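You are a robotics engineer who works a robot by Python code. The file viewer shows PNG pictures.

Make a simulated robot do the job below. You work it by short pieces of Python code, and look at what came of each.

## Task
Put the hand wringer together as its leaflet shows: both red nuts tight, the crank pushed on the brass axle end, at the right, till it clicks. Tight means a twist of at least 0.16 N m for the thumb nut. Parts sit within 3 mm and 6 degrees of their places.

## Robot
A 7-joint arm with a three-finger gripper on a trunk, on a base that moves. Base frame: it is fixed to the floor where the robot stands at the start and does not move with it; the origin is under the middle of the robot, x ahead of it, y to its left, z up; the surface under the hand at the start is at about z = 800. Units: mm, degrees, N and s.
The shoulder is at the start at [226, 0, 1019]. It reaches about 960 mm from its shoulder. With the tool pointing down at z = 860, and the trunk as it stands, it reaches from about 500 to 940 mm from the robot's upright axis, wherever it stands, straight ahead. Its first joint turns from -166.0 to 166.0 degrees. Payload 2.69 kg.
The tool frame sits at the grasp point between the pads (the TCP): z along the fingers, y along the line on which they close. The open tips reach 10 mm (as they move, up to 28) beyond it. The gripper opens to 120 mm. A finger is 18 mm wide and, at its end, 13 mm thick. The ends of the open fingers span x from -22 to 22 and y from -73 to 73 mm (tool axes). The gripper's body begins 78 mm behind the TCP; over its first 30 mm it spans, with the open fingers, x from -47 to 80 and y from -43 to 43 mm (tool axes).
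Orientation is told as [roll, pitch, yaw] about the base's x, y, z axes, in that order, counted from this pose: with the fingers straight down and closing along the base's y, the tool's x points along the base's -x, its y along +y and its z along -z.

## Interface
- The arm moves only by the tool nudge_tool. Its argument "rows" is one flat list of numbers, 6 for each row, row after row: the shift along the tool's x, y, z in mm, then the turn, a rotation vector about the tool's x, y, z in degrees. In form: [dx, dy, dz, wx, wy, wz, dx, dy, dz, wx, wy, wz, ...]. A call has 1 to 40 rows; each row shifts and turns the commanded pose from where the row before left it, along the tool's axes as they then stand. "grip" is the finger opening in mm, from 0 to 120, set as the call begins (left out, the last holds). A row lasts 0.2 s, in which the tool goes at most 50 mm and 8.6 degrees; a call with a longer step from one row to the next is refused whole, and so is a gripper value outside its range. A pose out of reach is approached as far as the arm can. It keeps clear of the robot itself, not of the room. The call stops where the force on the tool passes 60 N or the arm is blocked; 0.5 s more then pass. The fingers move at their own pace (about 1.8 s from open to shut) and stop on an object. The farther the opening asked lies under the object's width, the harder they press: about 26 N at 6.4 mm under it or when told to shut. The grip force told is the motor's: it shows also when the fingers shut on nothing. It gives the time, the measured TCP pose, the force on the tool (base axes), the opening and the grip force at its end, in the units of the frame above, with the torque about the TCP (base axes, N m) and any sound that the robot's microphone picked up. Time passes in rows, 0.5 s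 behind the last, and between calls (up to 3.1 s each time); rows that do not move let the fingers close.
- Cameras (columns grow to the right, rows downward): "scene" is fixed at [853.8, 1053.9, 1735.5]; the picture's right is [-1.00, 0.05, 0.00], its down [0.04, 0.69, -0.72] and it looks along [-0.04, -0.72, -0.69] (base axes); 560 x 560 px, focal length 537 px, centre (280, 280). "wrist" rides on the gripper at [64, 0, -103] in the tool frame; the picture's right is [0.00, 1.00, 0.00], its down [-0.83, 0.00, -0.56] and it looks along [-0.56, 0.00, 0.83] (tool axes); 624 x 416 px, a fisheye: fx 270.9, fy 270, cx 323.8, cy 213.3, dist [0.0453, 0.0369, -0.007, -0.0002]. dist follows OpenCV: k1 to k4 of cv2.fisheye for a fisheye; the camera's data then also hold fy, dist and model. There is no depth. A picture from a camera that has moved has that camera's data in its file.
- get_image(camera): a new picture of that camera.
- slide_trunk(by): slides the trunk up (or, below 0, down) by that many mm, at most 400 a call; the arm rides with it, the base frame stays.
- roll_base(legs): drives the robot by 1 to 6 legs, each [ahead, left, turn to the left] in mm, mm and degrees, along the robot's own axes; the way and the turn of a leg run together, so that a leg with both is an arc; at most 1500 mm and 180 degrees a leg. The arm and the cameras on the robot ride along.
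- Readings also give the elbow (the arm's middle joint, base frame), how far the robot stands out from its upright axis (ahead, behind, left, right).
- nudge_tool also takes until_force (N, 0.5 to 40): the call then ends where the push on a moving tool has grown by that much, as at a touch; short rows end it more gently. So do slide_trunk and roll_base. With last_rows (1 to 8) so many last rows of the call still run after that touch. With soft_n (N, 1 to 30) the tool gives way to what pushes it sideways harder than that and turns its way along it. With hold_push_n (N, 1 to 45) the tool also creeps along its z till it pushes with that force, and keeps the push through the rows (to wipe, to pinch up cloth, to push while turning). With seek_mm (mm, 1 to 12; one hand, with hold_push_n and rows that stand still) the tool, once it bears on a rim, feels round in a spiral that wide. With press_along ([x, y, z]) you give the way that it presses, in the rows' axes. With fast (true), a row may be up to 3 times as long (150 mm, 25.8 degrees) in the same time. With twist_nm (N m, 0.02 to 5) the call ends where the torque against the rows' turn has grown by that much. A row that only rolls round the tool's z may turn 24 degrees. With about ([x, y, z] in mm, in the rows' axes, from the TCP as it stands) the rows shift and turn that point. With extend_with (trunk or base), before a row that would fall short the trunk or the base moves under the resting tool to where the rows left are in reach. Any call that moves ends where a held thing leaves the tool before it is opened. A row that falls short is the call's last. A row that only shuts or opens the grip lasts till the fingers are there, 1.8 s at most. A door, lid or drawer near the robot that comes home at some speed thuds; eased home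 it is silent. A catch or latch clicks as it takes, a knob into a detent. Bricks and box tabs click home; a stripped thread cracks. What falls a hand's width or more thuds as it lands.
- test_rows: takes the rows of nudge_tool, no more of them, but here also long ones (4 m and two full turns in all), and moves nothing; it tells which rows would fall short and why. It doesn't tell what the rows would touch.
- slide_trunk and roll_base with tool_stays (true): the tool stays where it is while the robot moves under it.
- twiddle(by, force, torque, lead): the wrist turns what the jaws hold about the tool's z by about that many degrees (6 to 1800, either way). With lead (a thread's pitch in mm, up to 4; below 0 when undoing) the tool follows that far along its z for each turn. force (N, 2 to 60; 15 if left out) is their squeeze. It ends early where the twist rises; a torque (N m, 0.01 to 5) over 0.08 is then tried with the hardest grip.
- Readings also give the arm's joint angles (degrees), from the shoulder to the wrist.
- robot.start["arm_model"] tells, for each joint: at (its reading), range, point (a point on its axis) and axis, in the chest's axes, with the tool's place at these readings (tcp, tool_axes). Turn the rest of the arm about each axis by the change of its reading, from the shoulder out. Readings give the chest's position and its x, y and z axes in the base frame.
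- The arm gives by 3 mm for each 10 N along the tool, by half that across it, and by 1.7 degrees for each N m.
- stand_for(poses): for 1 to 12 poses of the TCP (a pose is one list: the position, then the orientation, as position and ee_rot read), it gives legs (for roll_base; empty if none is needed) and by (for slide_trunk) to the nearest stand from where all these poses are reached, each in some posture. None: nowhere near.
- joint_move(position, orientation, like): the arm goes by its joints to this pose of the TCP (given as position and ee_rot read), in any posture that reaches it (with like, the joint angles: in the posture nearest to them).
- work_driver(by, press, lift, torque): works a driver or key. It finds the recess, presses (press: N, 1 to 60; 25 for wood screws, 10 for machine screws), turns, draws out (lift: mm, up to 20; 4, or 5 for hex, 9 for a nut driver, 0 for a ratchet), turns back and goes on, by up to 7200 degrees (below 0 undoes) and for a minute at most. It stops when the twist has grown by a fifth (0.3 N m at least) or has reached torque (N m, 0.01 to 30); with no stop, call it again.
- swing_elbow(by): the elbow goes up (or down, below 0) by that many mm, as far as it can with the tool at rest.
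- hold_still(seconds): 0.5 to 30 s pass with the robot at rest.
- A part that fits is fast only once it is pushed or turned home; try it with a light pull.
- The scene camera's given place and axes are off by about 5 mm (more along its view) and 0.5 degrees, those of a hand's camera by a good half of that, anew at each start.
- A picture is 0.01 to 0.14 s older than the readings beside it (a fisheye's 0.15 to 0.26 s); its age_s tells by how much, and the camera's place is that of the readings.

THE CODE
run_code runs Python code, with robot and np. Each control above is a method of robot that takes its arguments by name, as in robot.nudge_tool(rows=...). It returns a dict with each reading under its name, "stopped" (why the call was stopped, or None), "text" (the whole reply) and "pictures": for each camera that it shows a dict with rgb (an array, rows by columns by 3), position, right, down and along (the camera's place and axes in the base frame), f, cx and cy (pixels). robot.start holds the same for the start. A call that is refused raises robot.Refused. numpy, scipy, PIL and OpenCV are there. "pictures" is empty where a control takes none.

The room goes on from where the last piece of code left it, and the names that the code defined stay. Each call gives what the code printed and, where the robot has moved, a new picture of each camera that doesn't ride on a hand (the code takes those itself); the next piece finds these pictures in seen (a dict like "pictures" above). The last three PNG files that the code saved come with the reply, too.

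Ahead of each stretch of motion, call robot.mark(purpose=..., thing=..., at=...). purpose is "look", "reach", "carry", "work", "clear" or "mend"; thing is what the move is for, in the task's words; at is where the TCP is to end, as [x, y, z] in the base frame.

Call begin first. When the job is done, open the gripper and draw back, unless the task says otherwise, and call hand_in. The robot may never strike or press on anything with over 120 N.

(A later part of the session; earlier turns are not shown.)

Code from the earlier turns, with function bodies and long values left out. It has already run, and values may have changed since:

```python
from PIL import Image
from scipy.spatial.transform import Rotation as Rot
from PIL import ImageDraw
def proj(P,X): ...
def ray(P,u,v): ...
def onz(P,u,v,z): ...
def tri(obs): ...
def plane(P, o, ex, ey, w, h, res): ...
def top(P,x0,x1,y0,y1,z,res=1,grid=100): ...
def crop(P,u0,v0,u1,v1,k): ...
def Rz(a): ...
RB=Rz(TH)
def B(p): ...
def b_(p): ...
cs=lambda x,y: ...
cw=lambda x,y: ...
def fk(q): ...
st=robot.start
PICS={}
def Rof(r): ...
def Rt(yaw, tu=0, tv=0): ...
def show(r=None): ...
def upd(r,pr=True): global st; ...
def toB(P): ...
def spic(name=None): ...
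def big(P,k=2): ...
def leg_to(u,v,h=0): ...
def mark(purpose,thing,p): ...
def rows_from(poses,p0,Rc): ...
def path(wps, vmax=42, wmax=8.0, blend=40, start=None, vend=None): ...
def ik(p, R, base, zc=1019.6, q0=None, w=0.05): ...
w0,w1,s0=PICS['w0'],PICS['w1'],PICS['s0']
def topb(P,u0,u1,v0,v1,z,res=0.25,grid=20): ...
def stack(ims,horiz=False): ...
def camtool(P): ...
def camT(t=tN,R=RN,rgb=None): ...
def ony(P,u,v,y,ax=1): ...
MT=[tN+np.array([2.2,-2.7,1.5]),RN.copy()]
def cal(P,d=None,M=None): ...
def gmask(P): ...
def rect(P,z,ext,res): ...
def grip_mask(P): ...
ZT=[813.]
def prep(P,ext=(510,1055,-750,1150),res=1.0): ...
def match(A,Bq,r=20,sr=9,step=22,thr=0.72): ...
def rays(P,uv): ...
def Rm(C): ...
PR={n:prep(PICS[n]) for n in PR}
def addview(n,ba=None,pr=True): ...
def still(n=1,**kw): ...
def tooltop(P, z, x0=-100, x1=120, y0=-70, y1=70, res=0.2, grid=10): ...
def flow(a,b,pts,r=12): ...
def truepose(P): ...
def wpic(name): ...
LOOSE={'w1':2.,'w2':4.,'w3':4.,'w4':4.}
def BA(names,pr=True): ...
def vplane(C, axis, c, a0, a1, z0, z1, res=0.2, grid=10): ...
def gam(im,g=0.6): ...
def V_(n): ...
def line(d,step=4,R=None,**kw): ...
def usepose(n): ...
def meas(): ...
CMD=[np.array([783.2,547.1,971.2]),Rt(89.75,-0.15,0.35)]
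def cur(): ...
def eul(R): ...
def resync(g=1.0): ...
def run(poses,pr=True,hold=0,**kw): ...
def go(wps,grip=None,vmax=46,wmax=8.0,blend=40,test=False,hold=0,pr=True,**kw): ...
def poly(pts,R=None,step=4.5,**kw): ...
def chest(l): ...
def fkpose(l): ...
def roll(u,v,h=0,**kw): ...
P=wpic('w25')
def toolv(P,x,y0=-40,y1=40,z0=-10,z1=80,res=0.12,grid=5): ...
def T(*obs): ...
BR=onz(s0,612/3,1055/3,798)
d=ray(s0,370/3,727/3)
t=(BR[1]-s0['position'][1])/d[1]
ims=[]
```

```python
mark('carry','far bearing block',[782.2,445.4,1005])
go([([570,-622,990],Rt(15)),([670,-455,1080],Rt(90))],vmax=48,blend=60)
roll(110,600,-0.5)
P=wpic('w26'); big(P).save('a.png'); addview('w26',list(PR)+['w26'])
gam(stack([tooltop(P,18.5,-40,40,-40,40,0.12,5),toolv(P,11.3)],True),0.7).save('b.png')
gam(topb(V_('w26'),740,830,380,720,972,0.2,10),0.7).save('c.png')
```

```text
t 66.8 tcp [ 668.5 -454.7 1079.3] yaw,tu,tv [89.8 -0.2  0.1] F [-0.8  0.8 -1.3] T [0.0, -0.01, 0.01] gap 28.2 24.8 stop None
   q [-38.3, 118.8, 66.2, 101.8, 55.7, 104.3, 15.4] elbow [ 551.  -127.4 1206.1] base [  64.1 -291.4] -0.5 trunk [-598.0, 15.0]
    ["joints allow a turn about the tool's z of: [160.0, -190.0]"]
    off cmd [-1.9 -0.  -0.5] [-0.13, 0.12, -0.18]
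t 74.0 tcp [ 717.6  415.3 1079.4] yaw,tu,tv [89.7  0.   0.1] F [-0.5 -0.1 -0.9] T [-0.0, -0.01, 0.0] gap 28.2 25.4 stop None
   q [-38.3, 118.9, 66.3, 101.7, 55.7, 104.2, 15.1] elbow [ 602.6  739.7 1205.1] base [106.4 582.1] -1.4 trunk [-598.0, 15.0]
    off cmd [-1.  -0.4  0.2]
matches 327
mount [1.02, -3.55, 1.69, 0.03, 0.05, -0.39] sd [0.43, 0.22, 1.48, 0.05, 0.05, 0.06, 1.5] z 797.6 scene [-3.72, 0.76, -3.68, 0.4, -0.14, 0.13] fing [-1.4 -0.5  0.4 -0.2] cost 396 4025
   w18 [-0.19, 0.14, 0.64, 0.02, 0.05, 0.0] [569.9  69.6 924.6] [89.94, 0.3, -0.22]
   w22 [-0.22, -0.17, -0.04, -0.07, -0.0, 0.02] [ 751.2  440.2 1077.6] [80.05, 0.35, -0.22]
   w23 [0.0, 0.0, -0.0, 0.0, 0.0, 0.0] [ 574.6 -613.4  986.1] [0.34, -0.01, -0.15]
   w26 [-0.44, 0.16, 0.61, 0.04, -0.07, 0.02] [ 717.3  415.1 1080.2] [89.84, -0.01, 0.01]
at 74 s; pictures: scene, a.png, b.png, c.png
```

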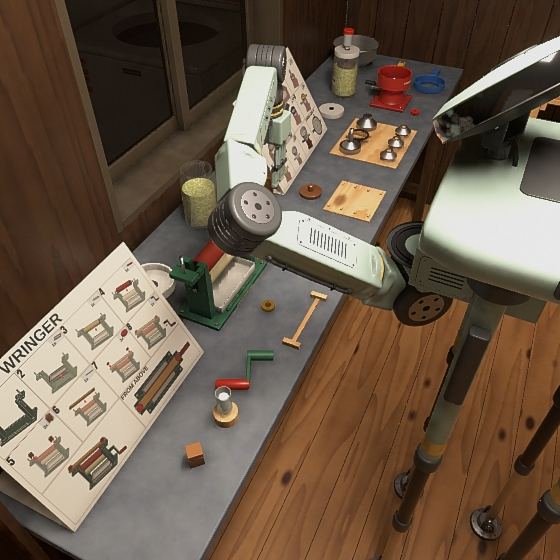

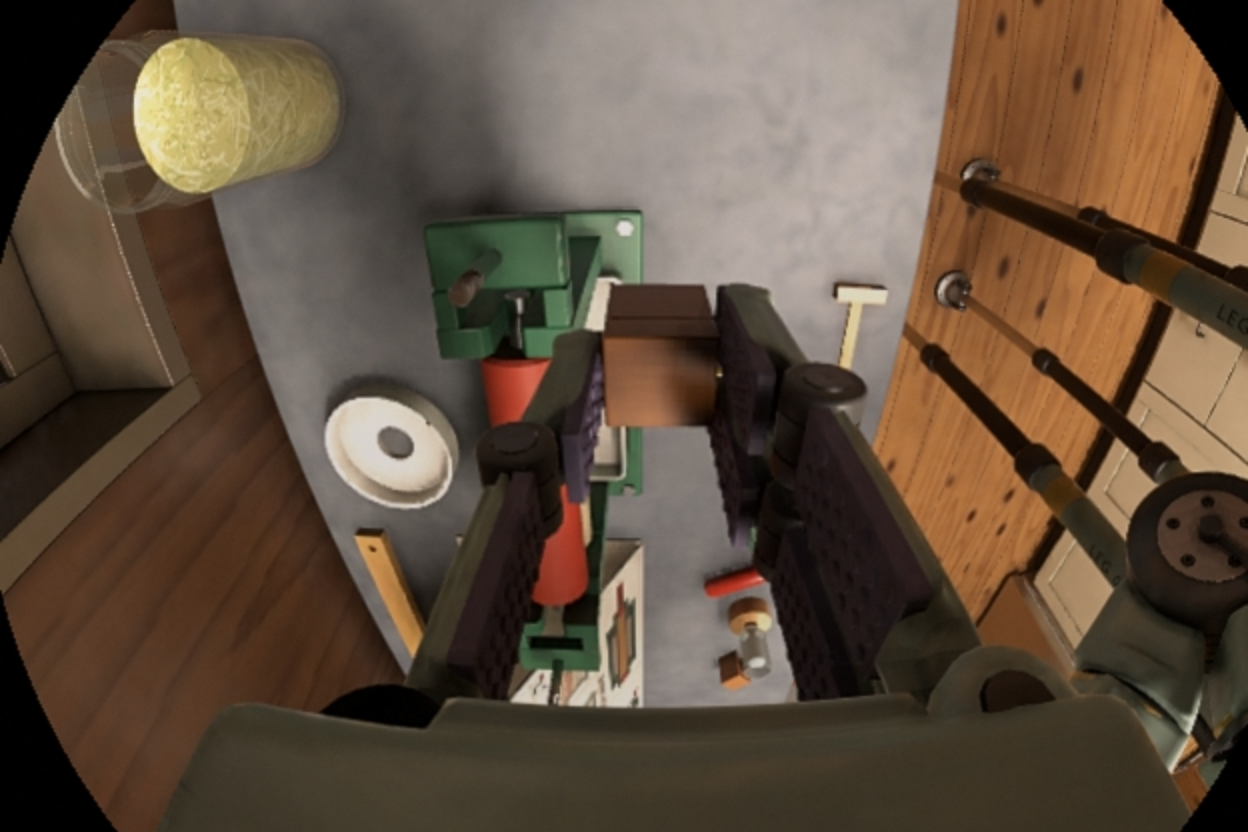

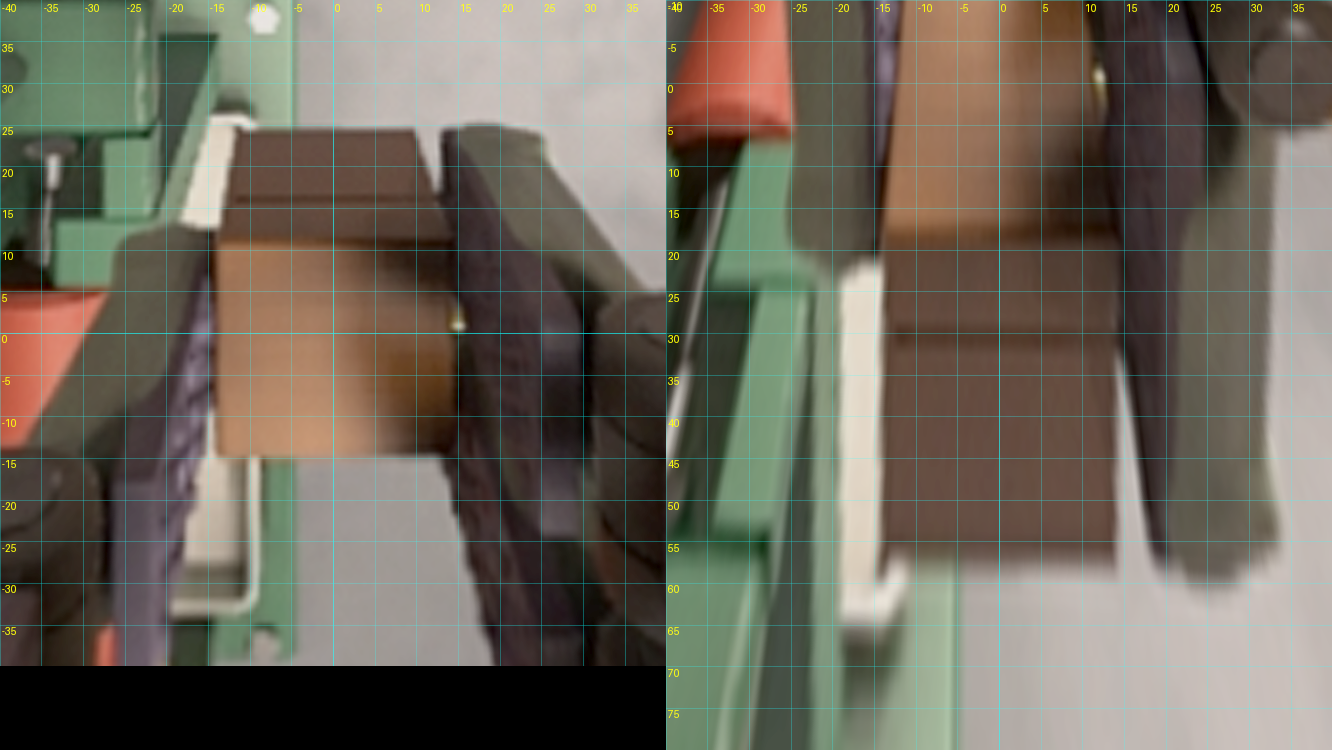

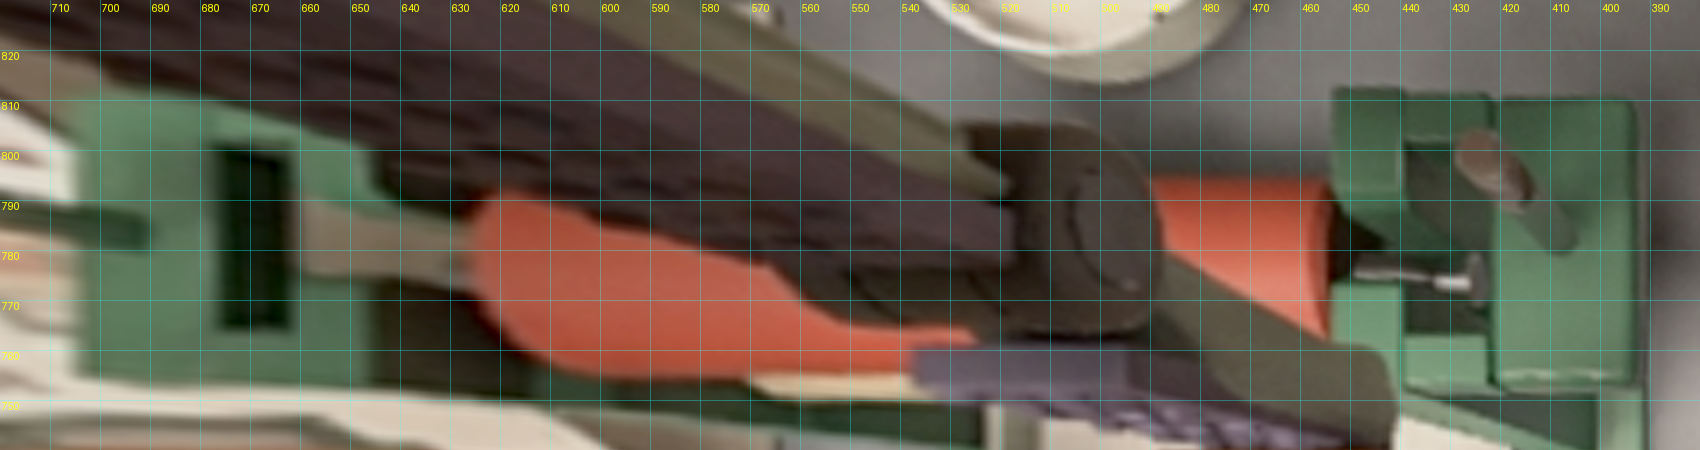

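```python
go([([755,444.9,1062],Rt(89.8)),([782.4,444.9,1035],Rt(89.8))],vmax=30)
P=wpic('w27'); big(P).save('a.png'); addview('w27',list(PR)+['w27'])
gam(topb(V_('w27'),740,830,380,500,972,0.12,5),0.7).save('c.png')
```

```text
t 75.3 tcp [ 782.2  447.  1034.5] yaw,tu,tv [89.7  0.   0.1] F [ 0.4 -0.3 -2.1] T [-0.01, 0.03, 0.03] gap 28.2 25.2 stop None
   q [-38.7, 113.6, 72.5, 97.3, 63.6, 102.9, 23.8] elbow [ 613.7  752.2 1176.6] base [106.4 582.3] -1.4 trunk [-598.0, 15.0]
    ["joints allow a turn about the tool's z of: [150.0, -200.0]"]
    off cmd [-0.4  1.8 -0.9] [0.01, 0.11, -0.07]
matches 304
mount [0.89, -3.57, 1.78, 0.01, 0.06, -0.39] sd [0.43, 0.22, 1.48, 0.05, 0.05, 0.06, 1.5] z 797.4 scene [-3.37, 0.59, -4.72, 0.39, -0.15, 0.12] fing [-1.5 -0.6  0.3 -0.3] cost 467 4639
   w22 [-0.03, -0.13, -0.38, -0.08, -0.01, 0.0] [ 751.4  440.3 1077.2] [80.03, 0.34, -0.22]
   w23 [-0.0, -0.0, 0.0, 0.0, 0.0, 0.0] [ 574.6 -613.4  986.1] [0.34, -0.01, -0.15]
   w26 [-0.19, 0.17, 0.34, 0.04, -0.07, 0.01] [ 717.6  415.1 1080. ] [89.83, -0.01, 0.02]
   w27 [-1.3, 0.05, 2.07, 0.06, 0.19, 0.02] [ 781.3  446.3 1036.5] [89.83, 0.05, 0.26]
at 75 s; pictures: scene, a.png, c.png
```

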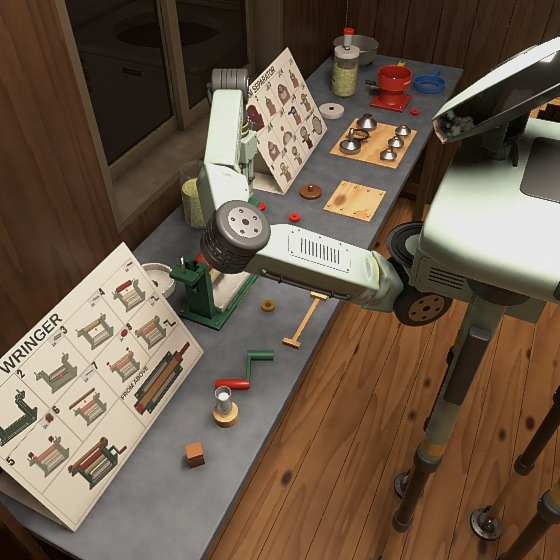

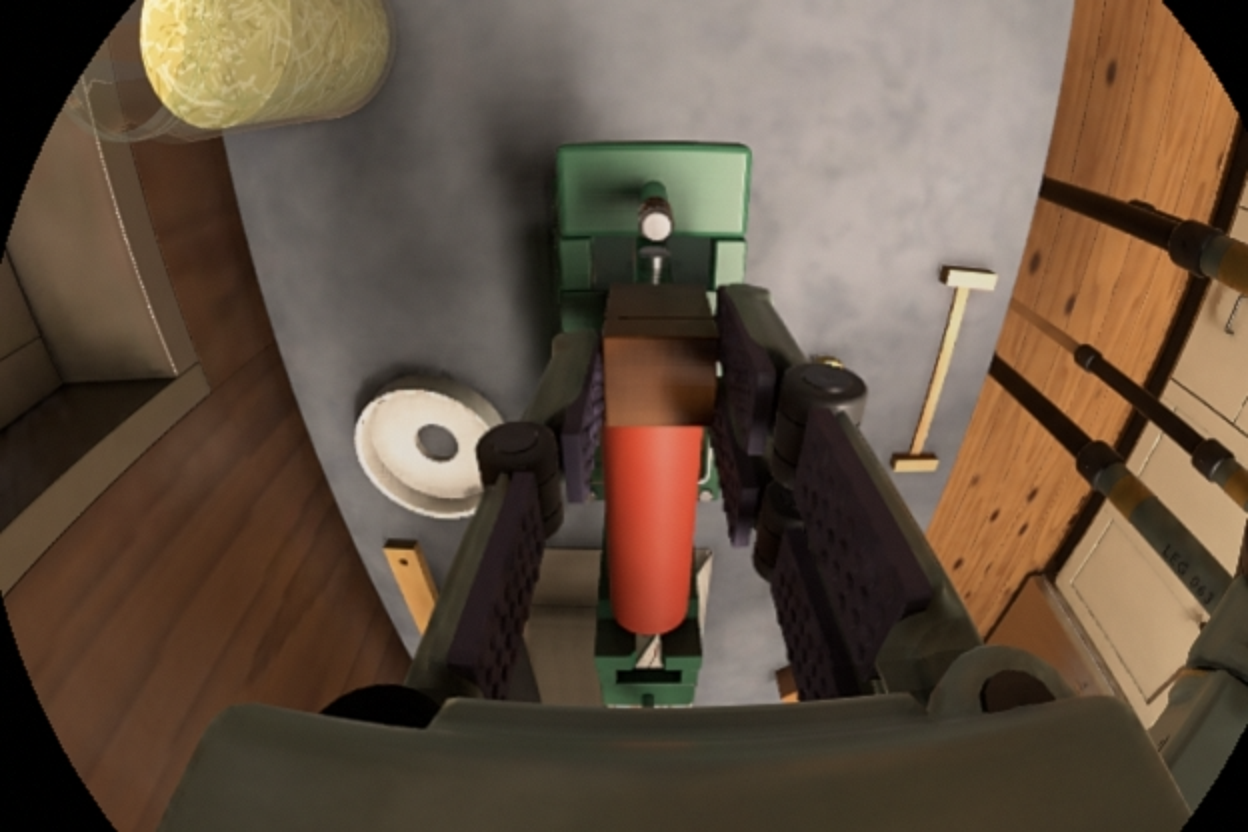

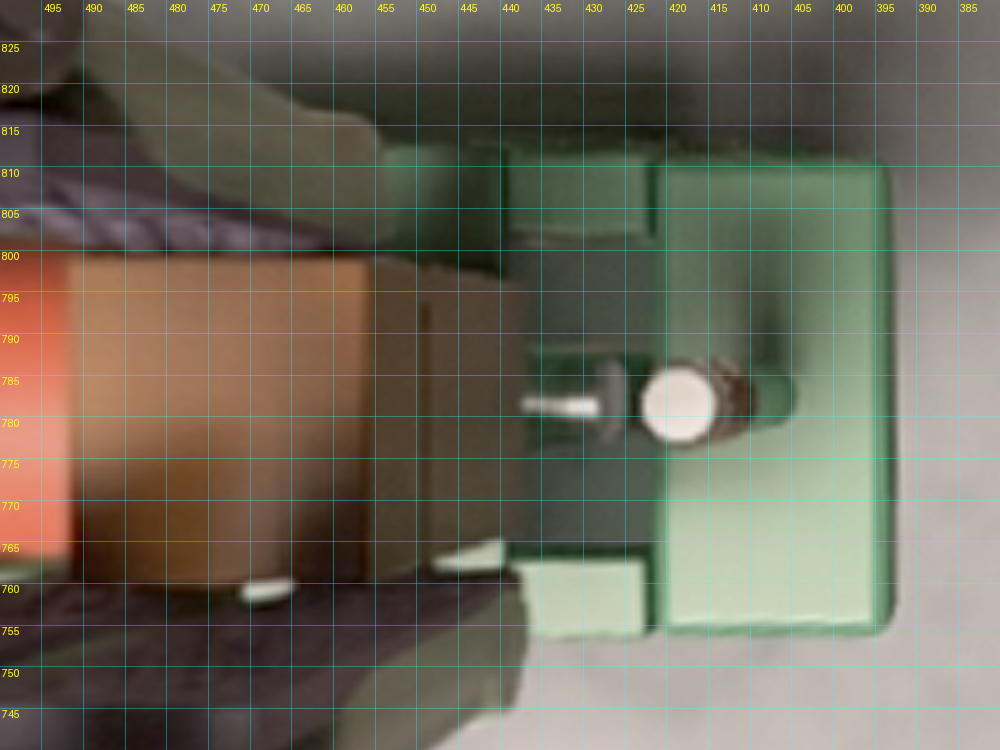

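```python
P=wpic('w27b'); flow('w27','w27b',[(327,112),(327,75),(215,220),(480,140),(200,275)]); print(P['position'],PICS['w27']['position'])
```

```text
(327, 112) -0.01 0.0 1.0 | (327, 75) -0.09 -0.0 1.0 | (215, 220) -0.05 -0.0 1.0 | (480, 140) 0.01 0.0 1.0 | (200, 275) 0.0 0.0 1.0 | 
[ 783.7  381.2 1138.2] [ 783.7  381.2 1138.2]
at 75 s; pictures: none, as the robot has not moved
```

```python
p=cur()[0]+[1.4,-1.3,0]
poly([(p[0],p[1],1033),(p[0],p[1],1001)],step=3,until_force=6,soft_n=3)
P=wpic('w28'); big(P).save('a.png'); addview('w28',['s0','w0','w2','w22','w26','w27','w14','w28','w1','w12','w18'])
gam(topb(V_('w28'),740,830,380,500,972,0.12,5),0.7).save('c.png')
```

```text
t 78.1 tcp [ 782.2  445.9 1004. ] yaw,tu,tv [89.8 -0.1  0. ] F [-0.3 -0.3  1.5] T [0.02, 0.07, 0.02] gap 28.2 25.1 stop None
   q [-39.2, 111.4, 74.6, 100.6, 65.8, 100.1, 22.7] elbow [ 615.5  757.5 1164.3] base [106.4 582.3] -1.4 trunk [-598.0, 15.0]
    ["joints allow a turn about the tool's z of: [150.0, -200.0]"]
matches 369
mount [0.9, -3.28, 1.58, 0.06, 0.11, -0.26] sd [0.45, 0.24, 1.49, 0.06, 0.06, 0.07, 1.54] z 796.6 scene [-1.73, 2.27, -3.71, 0.42, -0.17, 0.0] fing [-1.5 -0.6  0.3 -0.2] cost 329 3545
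   w28 [0.46, 0.01, 0.27, 0.0, 0.13, -0.0] [ 783.1  445.7 1003.7] [89.84, -0.01, 0.1]
   w1 [0.24, -0.03, 0.11, -0.06, -0.01, -0.03] [ 628.7  159.5 1172.4] [-0.32, -0.09, -0.01]
   w12 [0.21, -0.34, 0.08, -0.0, -0.07, -0.1] [651.9  67.1 934.7] [90.18, -0.07, 0.52]
   w18 [-0.3, 0.06, 0.26, -0.09, 0.07, -0.0] [569.8  69.5 924.2] [89.94, 0.2, -0.2]
at 78 s; pictures: scene, a.png, c.png
```

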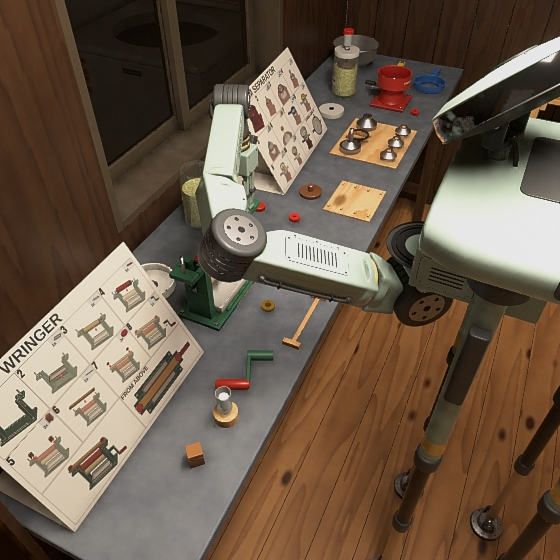

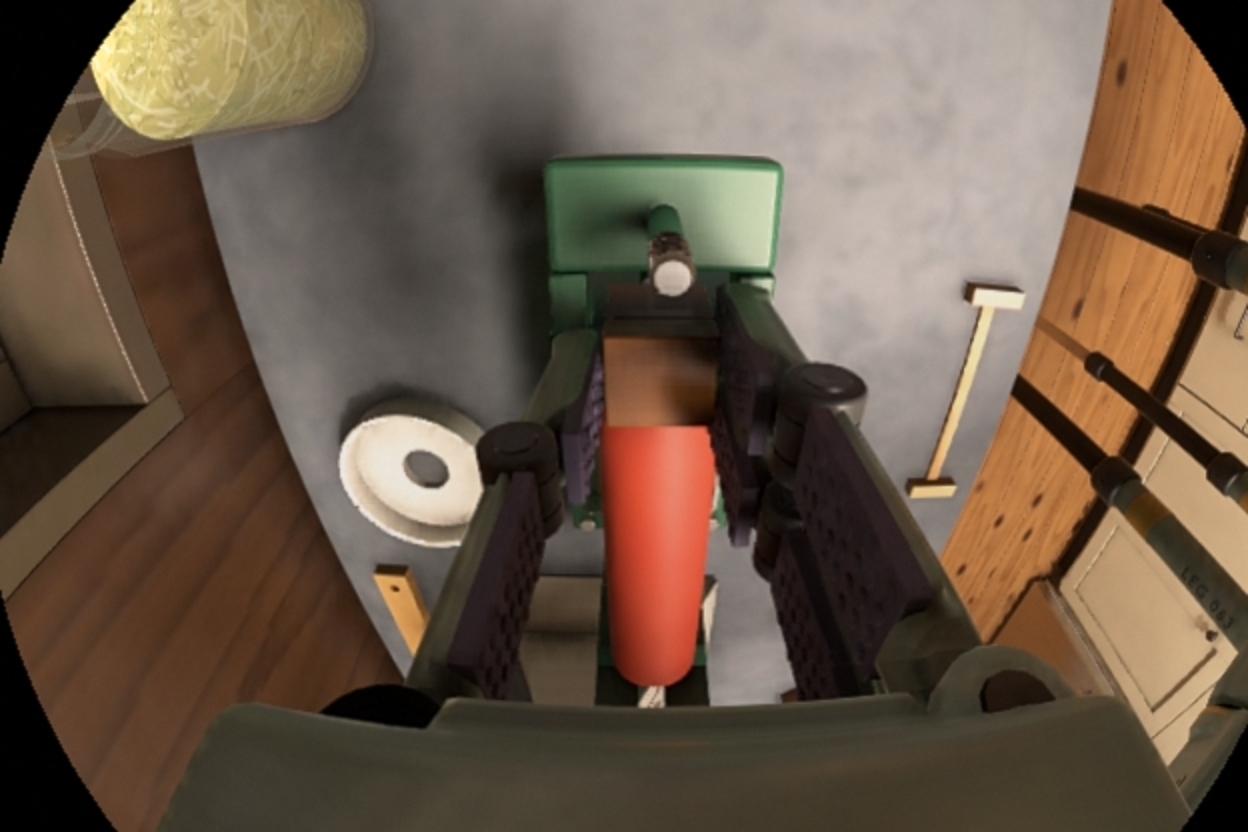

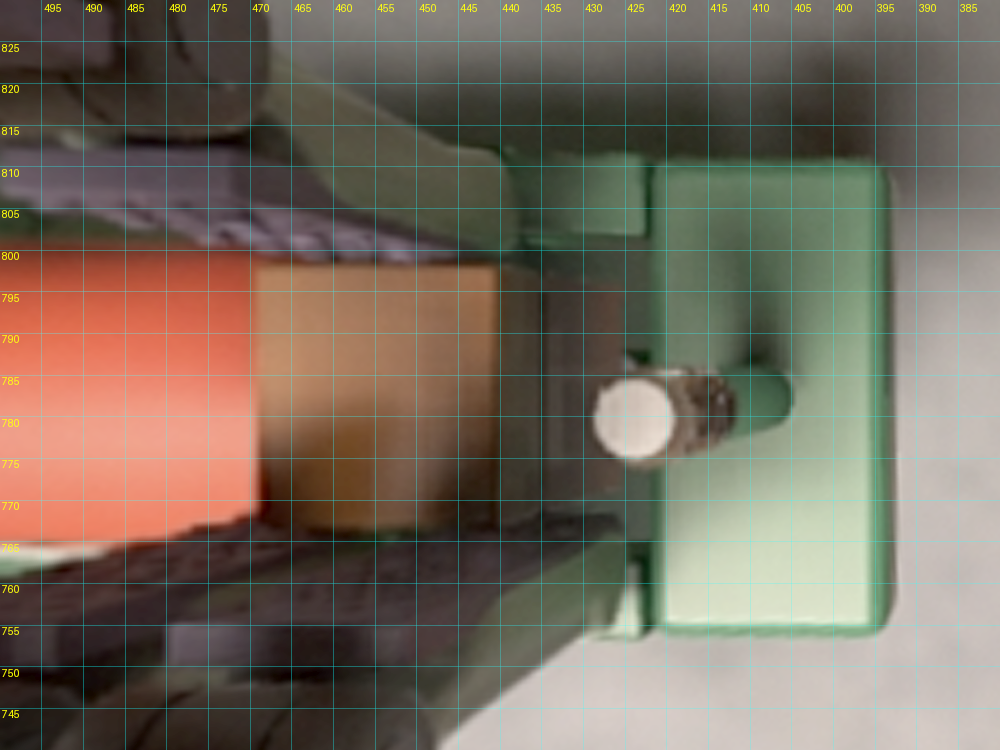

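```python
ALL=['s0','w0','w1','w2','w3','w5','w11','w12','w14','w18','w22','w26','w27','w28']
def ba(n,pr=True):
    addview(n,None,pr); BA([k for k in ALL if k!=n]+[n],False)
    t,R=PICS[n]['pose']; 
    if pr: print('pose',t,eul(R),'vs read',t-truepose(PICS[n])[0],'mount',MT[0],'z',round(ZT[0],1))
mark('clear','far bearing block',[770,455,1065])
still(1,grip=46)
mark('reach','near bearing block',[607.6,961.5,853.5])
go([([782.5,446,1060],Rt(90)),([690,560,1075],Rt(100)),([612,900,1000],Rt(127)),([607.6,961.5,925],Rt(132.4))],vmax=48,blend=45)
P=wpic('w29'); big(P).save('a.png'); ba('w29')
gam(topb(V_('w29'),560,650,910,1010,835.3,0.1,5),0.7).save('b.png')
crop(spic(),160,170,290,340,8).save('c.png')
```

```text
t 79.0 tcp [ 783.5  445.8 1002.8] yaw,tu,tv [89.8 -0.1  0. ] F [0.8 0.2 2.4] T [-0.01, 0.05, -0.04] gap 45.4 0.1 stop None
   q [-39.2, 111.4, 74.7, 100.4, 65.8, 100.1, 22.8] elbow [ 615.5  757.5 1164.3] base [106.4 582.3] -1.4 trunk [-598.0, 15.0]
    ['mean force: [0.49, -0.04, 2.41]', "joints allow a turn about the tool's z of: [150.0, -200.0]"]
t 82.6 tcp [604.3 961.4 923.6] yaw,tu,tv [132.5  -0.   -0.1] F [ 0.1 -0.  -0.4] T [-0.0, -0.01, 0.0] gap 45.4 0.0 stop None
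   q [-111.2, 103.4, 79.2, 106.6, 73.9, 96.1, 48.8] elbow [ 249.1  919.9 1109.8] base [106.4 582.3] -1.4 trunk [-598.0, 15.0]
    ["joints allow a turn about the tool's z of: [120.0, -70.0]"]
    off cmd [-3.1 -0.  -1.8] [-0.05, -0.14, 0.11]
matches 13
pose [605.4 961.  923.5] [132.61, -0.07, -0.07] vs read [-0.2 -0.1 -0.2] mount [  64.8   -3.5 -101.2] z 797.2
at 83 s; pictures: scene, a.png, b.png, c.png
```

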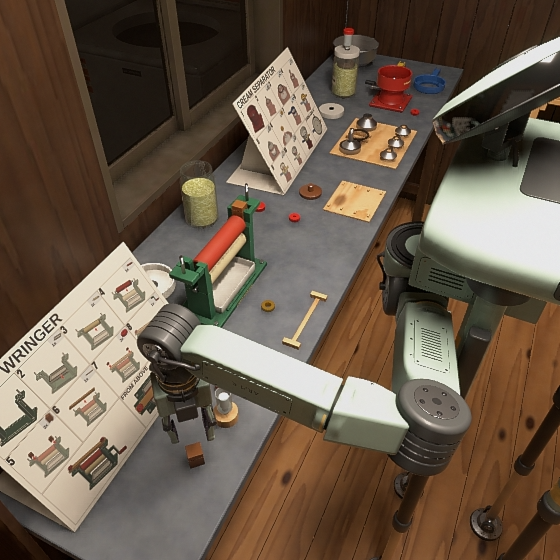

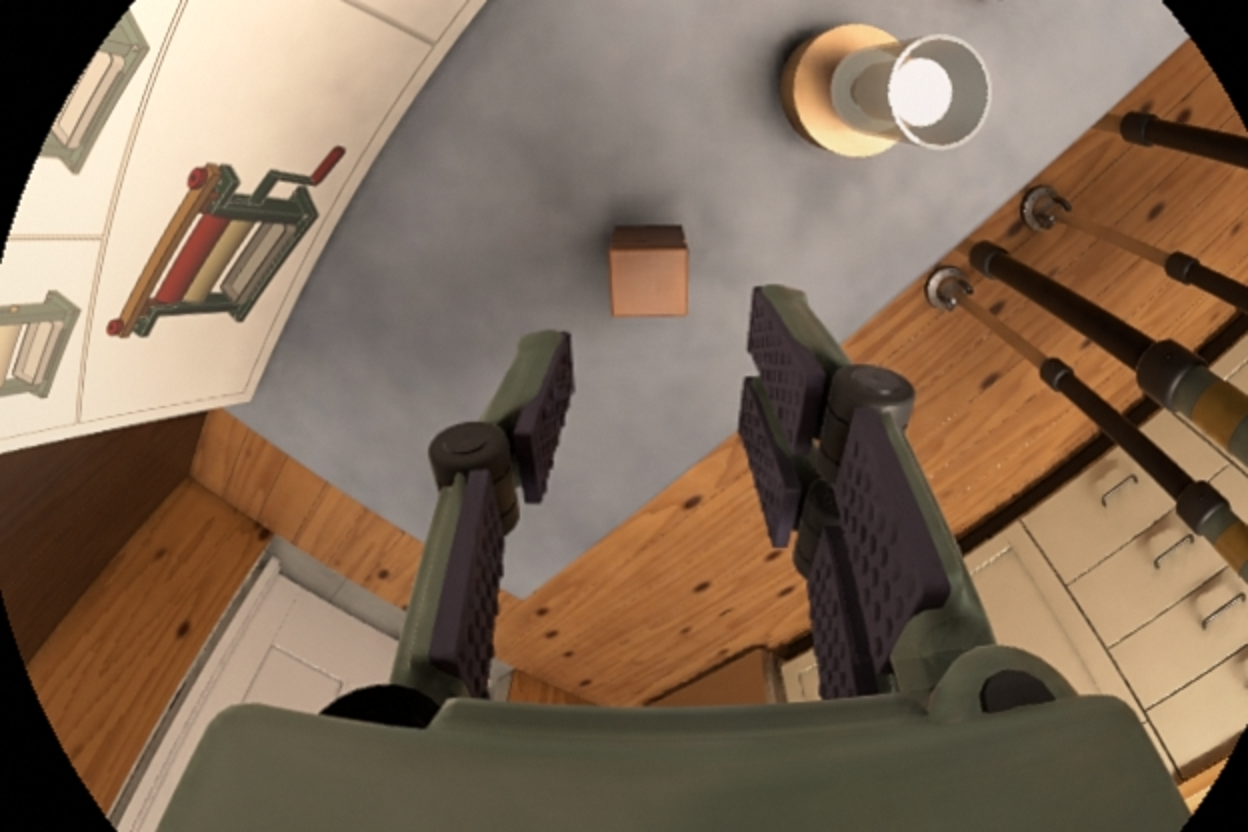

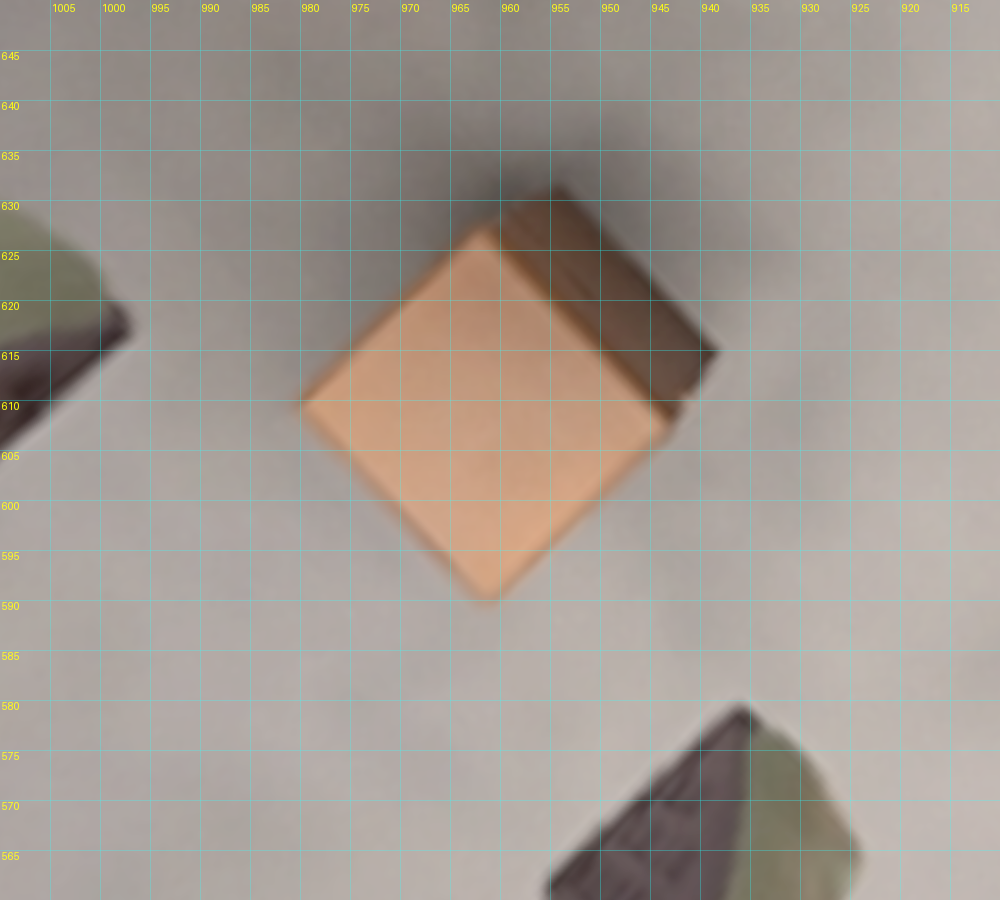

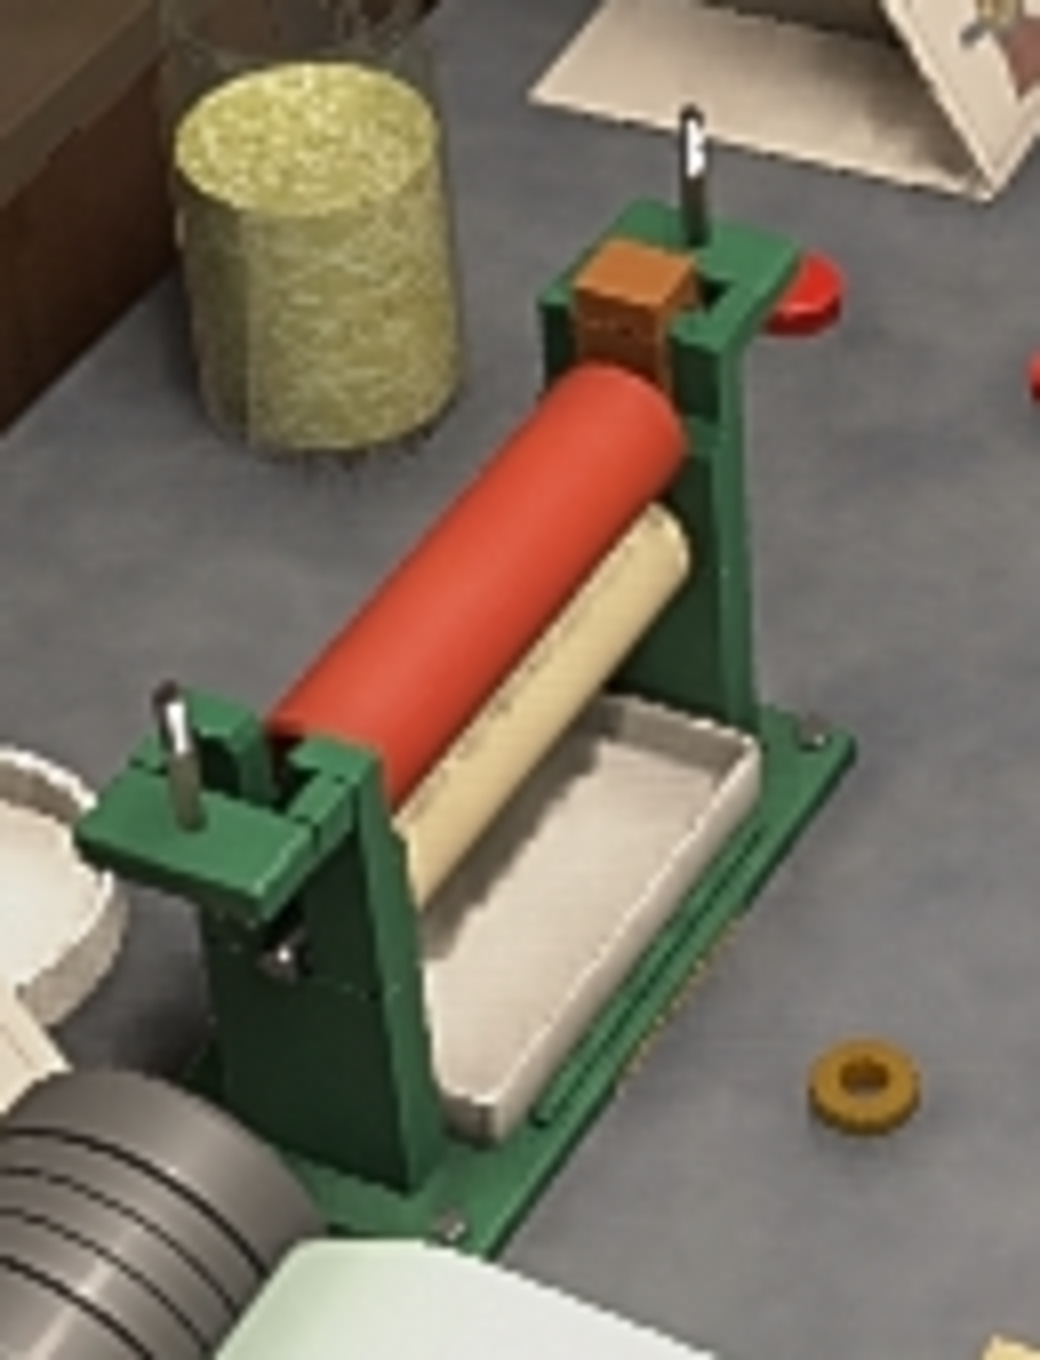

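```python
go([([609.2,961.7,855],Rt(134.2))],vmax=30)
still(1,grip=18)
P=wpic('w30'); print(meas()[0])
mark('carry','near bearing block',[782.6,653,1004])
go([([610,958,985],Rt(128)),([690,700,1085],Rt(95)),([750,653,1075],Rt(89.8)),([782.6,653,1037],Rt(89.8))],vmax=46,blend=40)
P=wpic('w31'); big(P).save('a.png'); ba('w31')
gam(stack([tooltop(P,19.5,-40,40,-40,40,0.12,5),toolv(P,13)],True),0.7).save('b.png')
gam(stack([topb(V_('w31'),740,830,600,720,972,0.12,5),vplane(V_('w31'),'v',646,740,830,930,1000,0.12,5)]),0.7).save('c.png')
```

```text
t 83.7 tcp [606.4 961.5 855. ] yaw,tu,tv [134.3   0.1  -0. ] F [ 0.2  0.3 -0.9] T [-0.0, 0.02, 0.03] gap 45.4 0.1 stop None
   q [-111.2, 98.9, 85.8, 109.6, 80.3, 90.8, 45.8] elbow [ 247.3  926.7 1079.5] base [106.4 582.3] -1.4 trunk [-598.0, 15.0]
    ["joints allow a turn about the tool's z of: [120.0, -160.0]"]
    off cmd [-2.6 -0.1 -0.4] [0.11, -0.07, 0.09]
t 84.7 tcp [606.3 961.4 855.2] yaw,tu,tv [134.3   0.2  -0.1] F [-0.7  0.9  0. ] T [0.03, -0.02, -0.05] gap 28.0 25.5 stop None
   q [-111.2, 98.9, 85.8, 109.6, 80.3, 90.8, 45.8] elbow [ 247.3  927.3 1079.7] base [106.4 582.3] -1.4 trunk [-598.0, 15.0]
    ['mean force: [-0.15, 0.32, -0.07]', "joints allow a turn about the tool's z of: [120.0, -160.0]"]
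[607.  961.2 855.2]
t 87.7 tcp [ 782.8  652.1 1035. ] yaw,tu,tv [89.9  0.1  0.1] F [ 1.   0.9 -1.5] T [0.04, -0.0, 0.01] gap 28.0 26.1 stop None
   q [-65.6, 112.2, 70.1, 100.0, 64.0, 104.3, 47.2] elbow [ 506.   866.  1169.1] base [106.4 582.3] -1.4 trunk [-598.0, 15.0]
    ["joints allow a turn about the tool's z of: [130.0, -60.0]"]
    off cmd [-0.2 -0.7 -1.9] [0.13, 0.07, 0.18]
matches 24
pose [ 781.9  652.3 1035.8] [90.0, 0.15, 0.34] vs read [-0.8 -0.   0. ] mount [  64.9   -3.5 -101.2] z 797.1
at 88 s; pictures: scene, a.png, b.png, c.png
```

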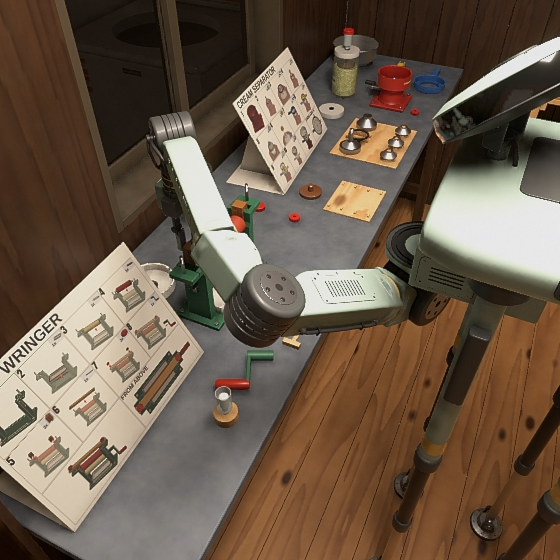

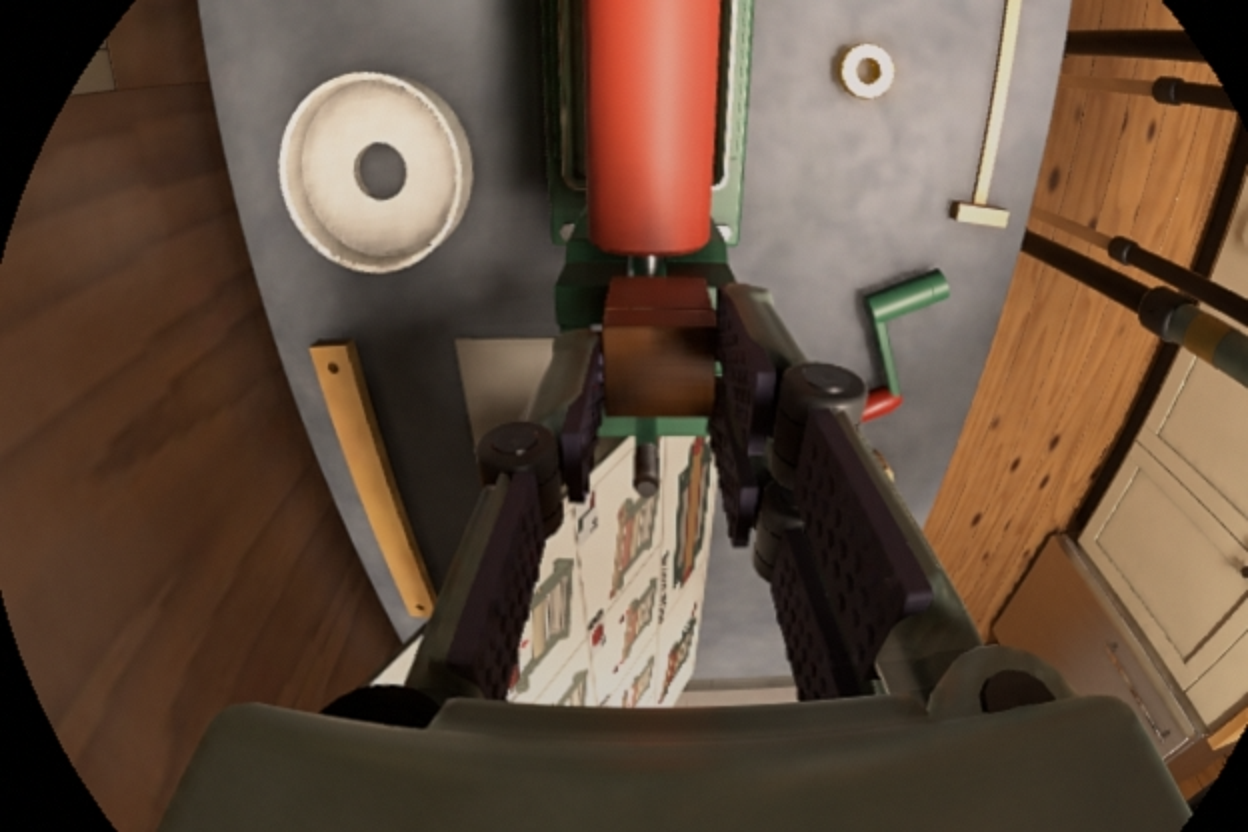

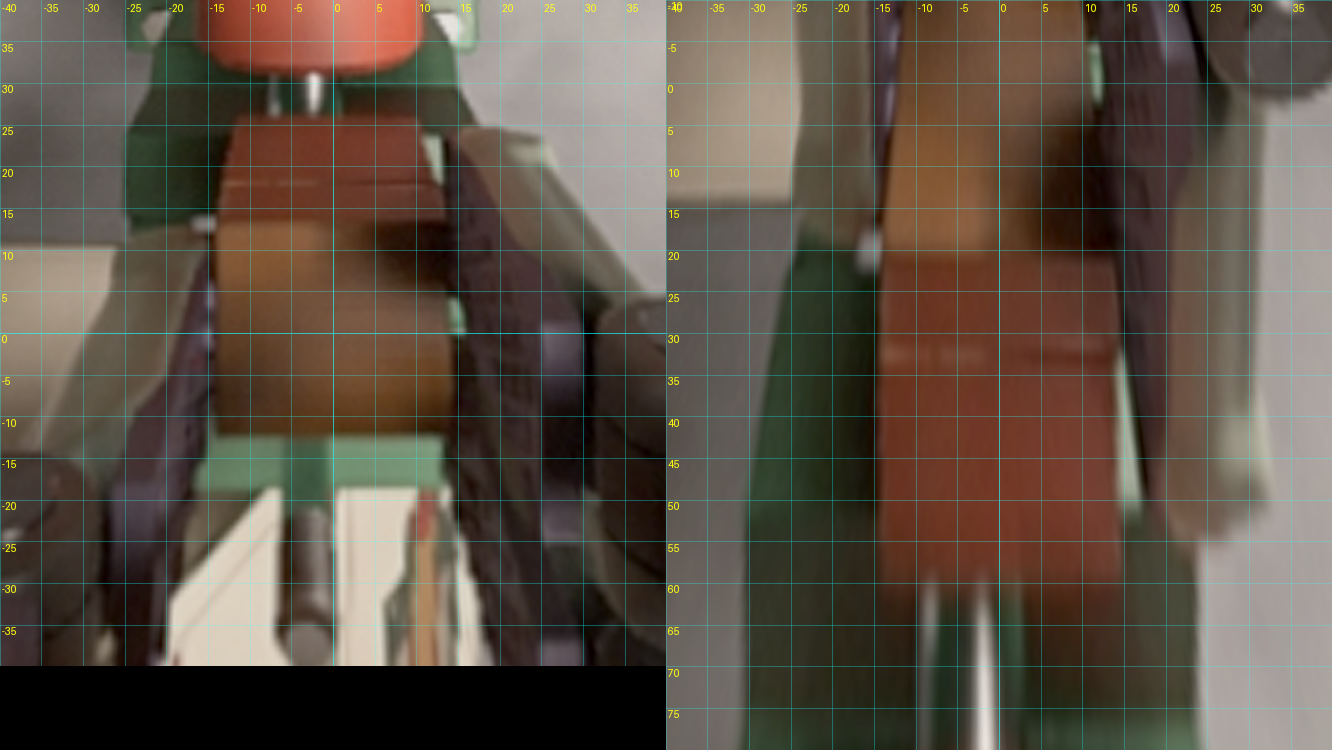

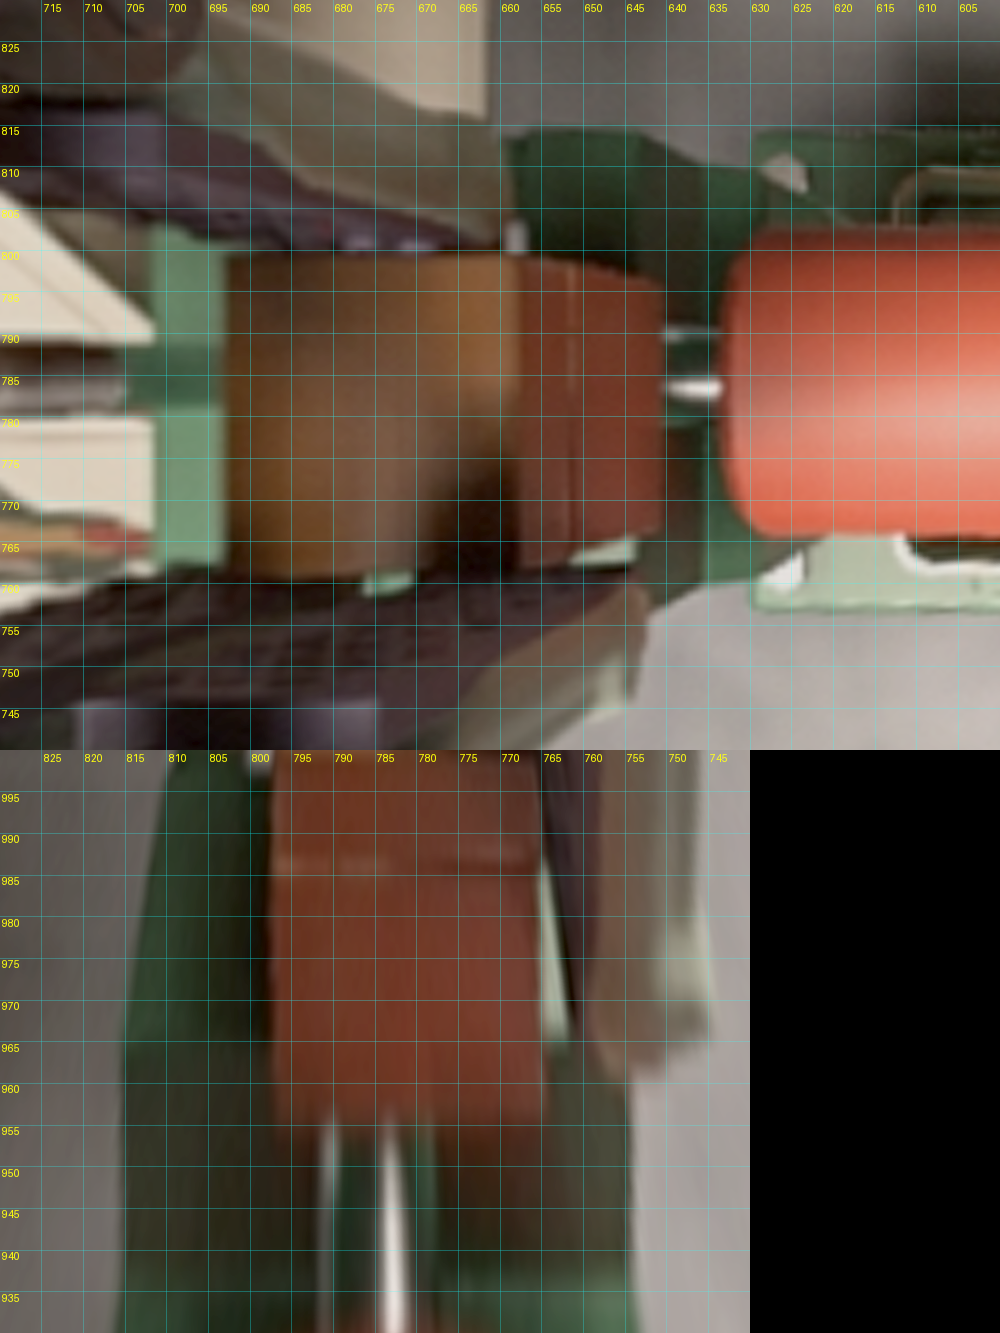

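```python
upd(robot.hold_still(seconds=0.5))
LOOSE.update({'w27':4.,'w31':4.,'w22':3.,'w12':3.,'w14':3.,'w18':3.,'w11':3.,'w26':2.,'w29':3.})
P=wpic('w32'); flow('w31','w32',[(327,125),(190,85),(435,35),(166,183),(323,240)]); ba('w32')
gam(stack([topb(V_('w32'),740,830,600,720,972,0.12,5),vplane(V_('w32'),'v',646,740,830,930,1000,0.12,5)]),0.7).save('c.png')
```

```text
t 88.2 tcp [ 782.4  652.5 1035.1] yaw,tu,tv [90.1  0.2  0.1] F [-0.4 -0.8 -1.7] T [-0.02, -0.02, -0.02] gap 28.0 25.5 stop None
   q [-65.7, 112.2, 70.1, 100.1, 64.0, 104.3, 47.2] elbow [ 506.9  861.1 1169.6] base [106.4 582.3] -1.4 trunk [-598.0, 15.0]
    ['mean force: [-0.07, 0.01, -1.57]']
(327, 125) 5.12 0.03 0.99 | (190, 85) 2.59 -1.08 0.97 | (435, 35) 4.9 0.01 0.99 | (166, 183) 1.9 -0.42 0.97 | (323, 240) 5.29 1.13 0.94 | 
matches 42
pose [ 782.6  652.7 1035.4] [90.12, 0.23, -0.03] vs read [ 0.4  0.1 -0.3] mount [  65.    -3.5 -101.3] z 798.0
at 88 s; pictures: scene, c.png
```

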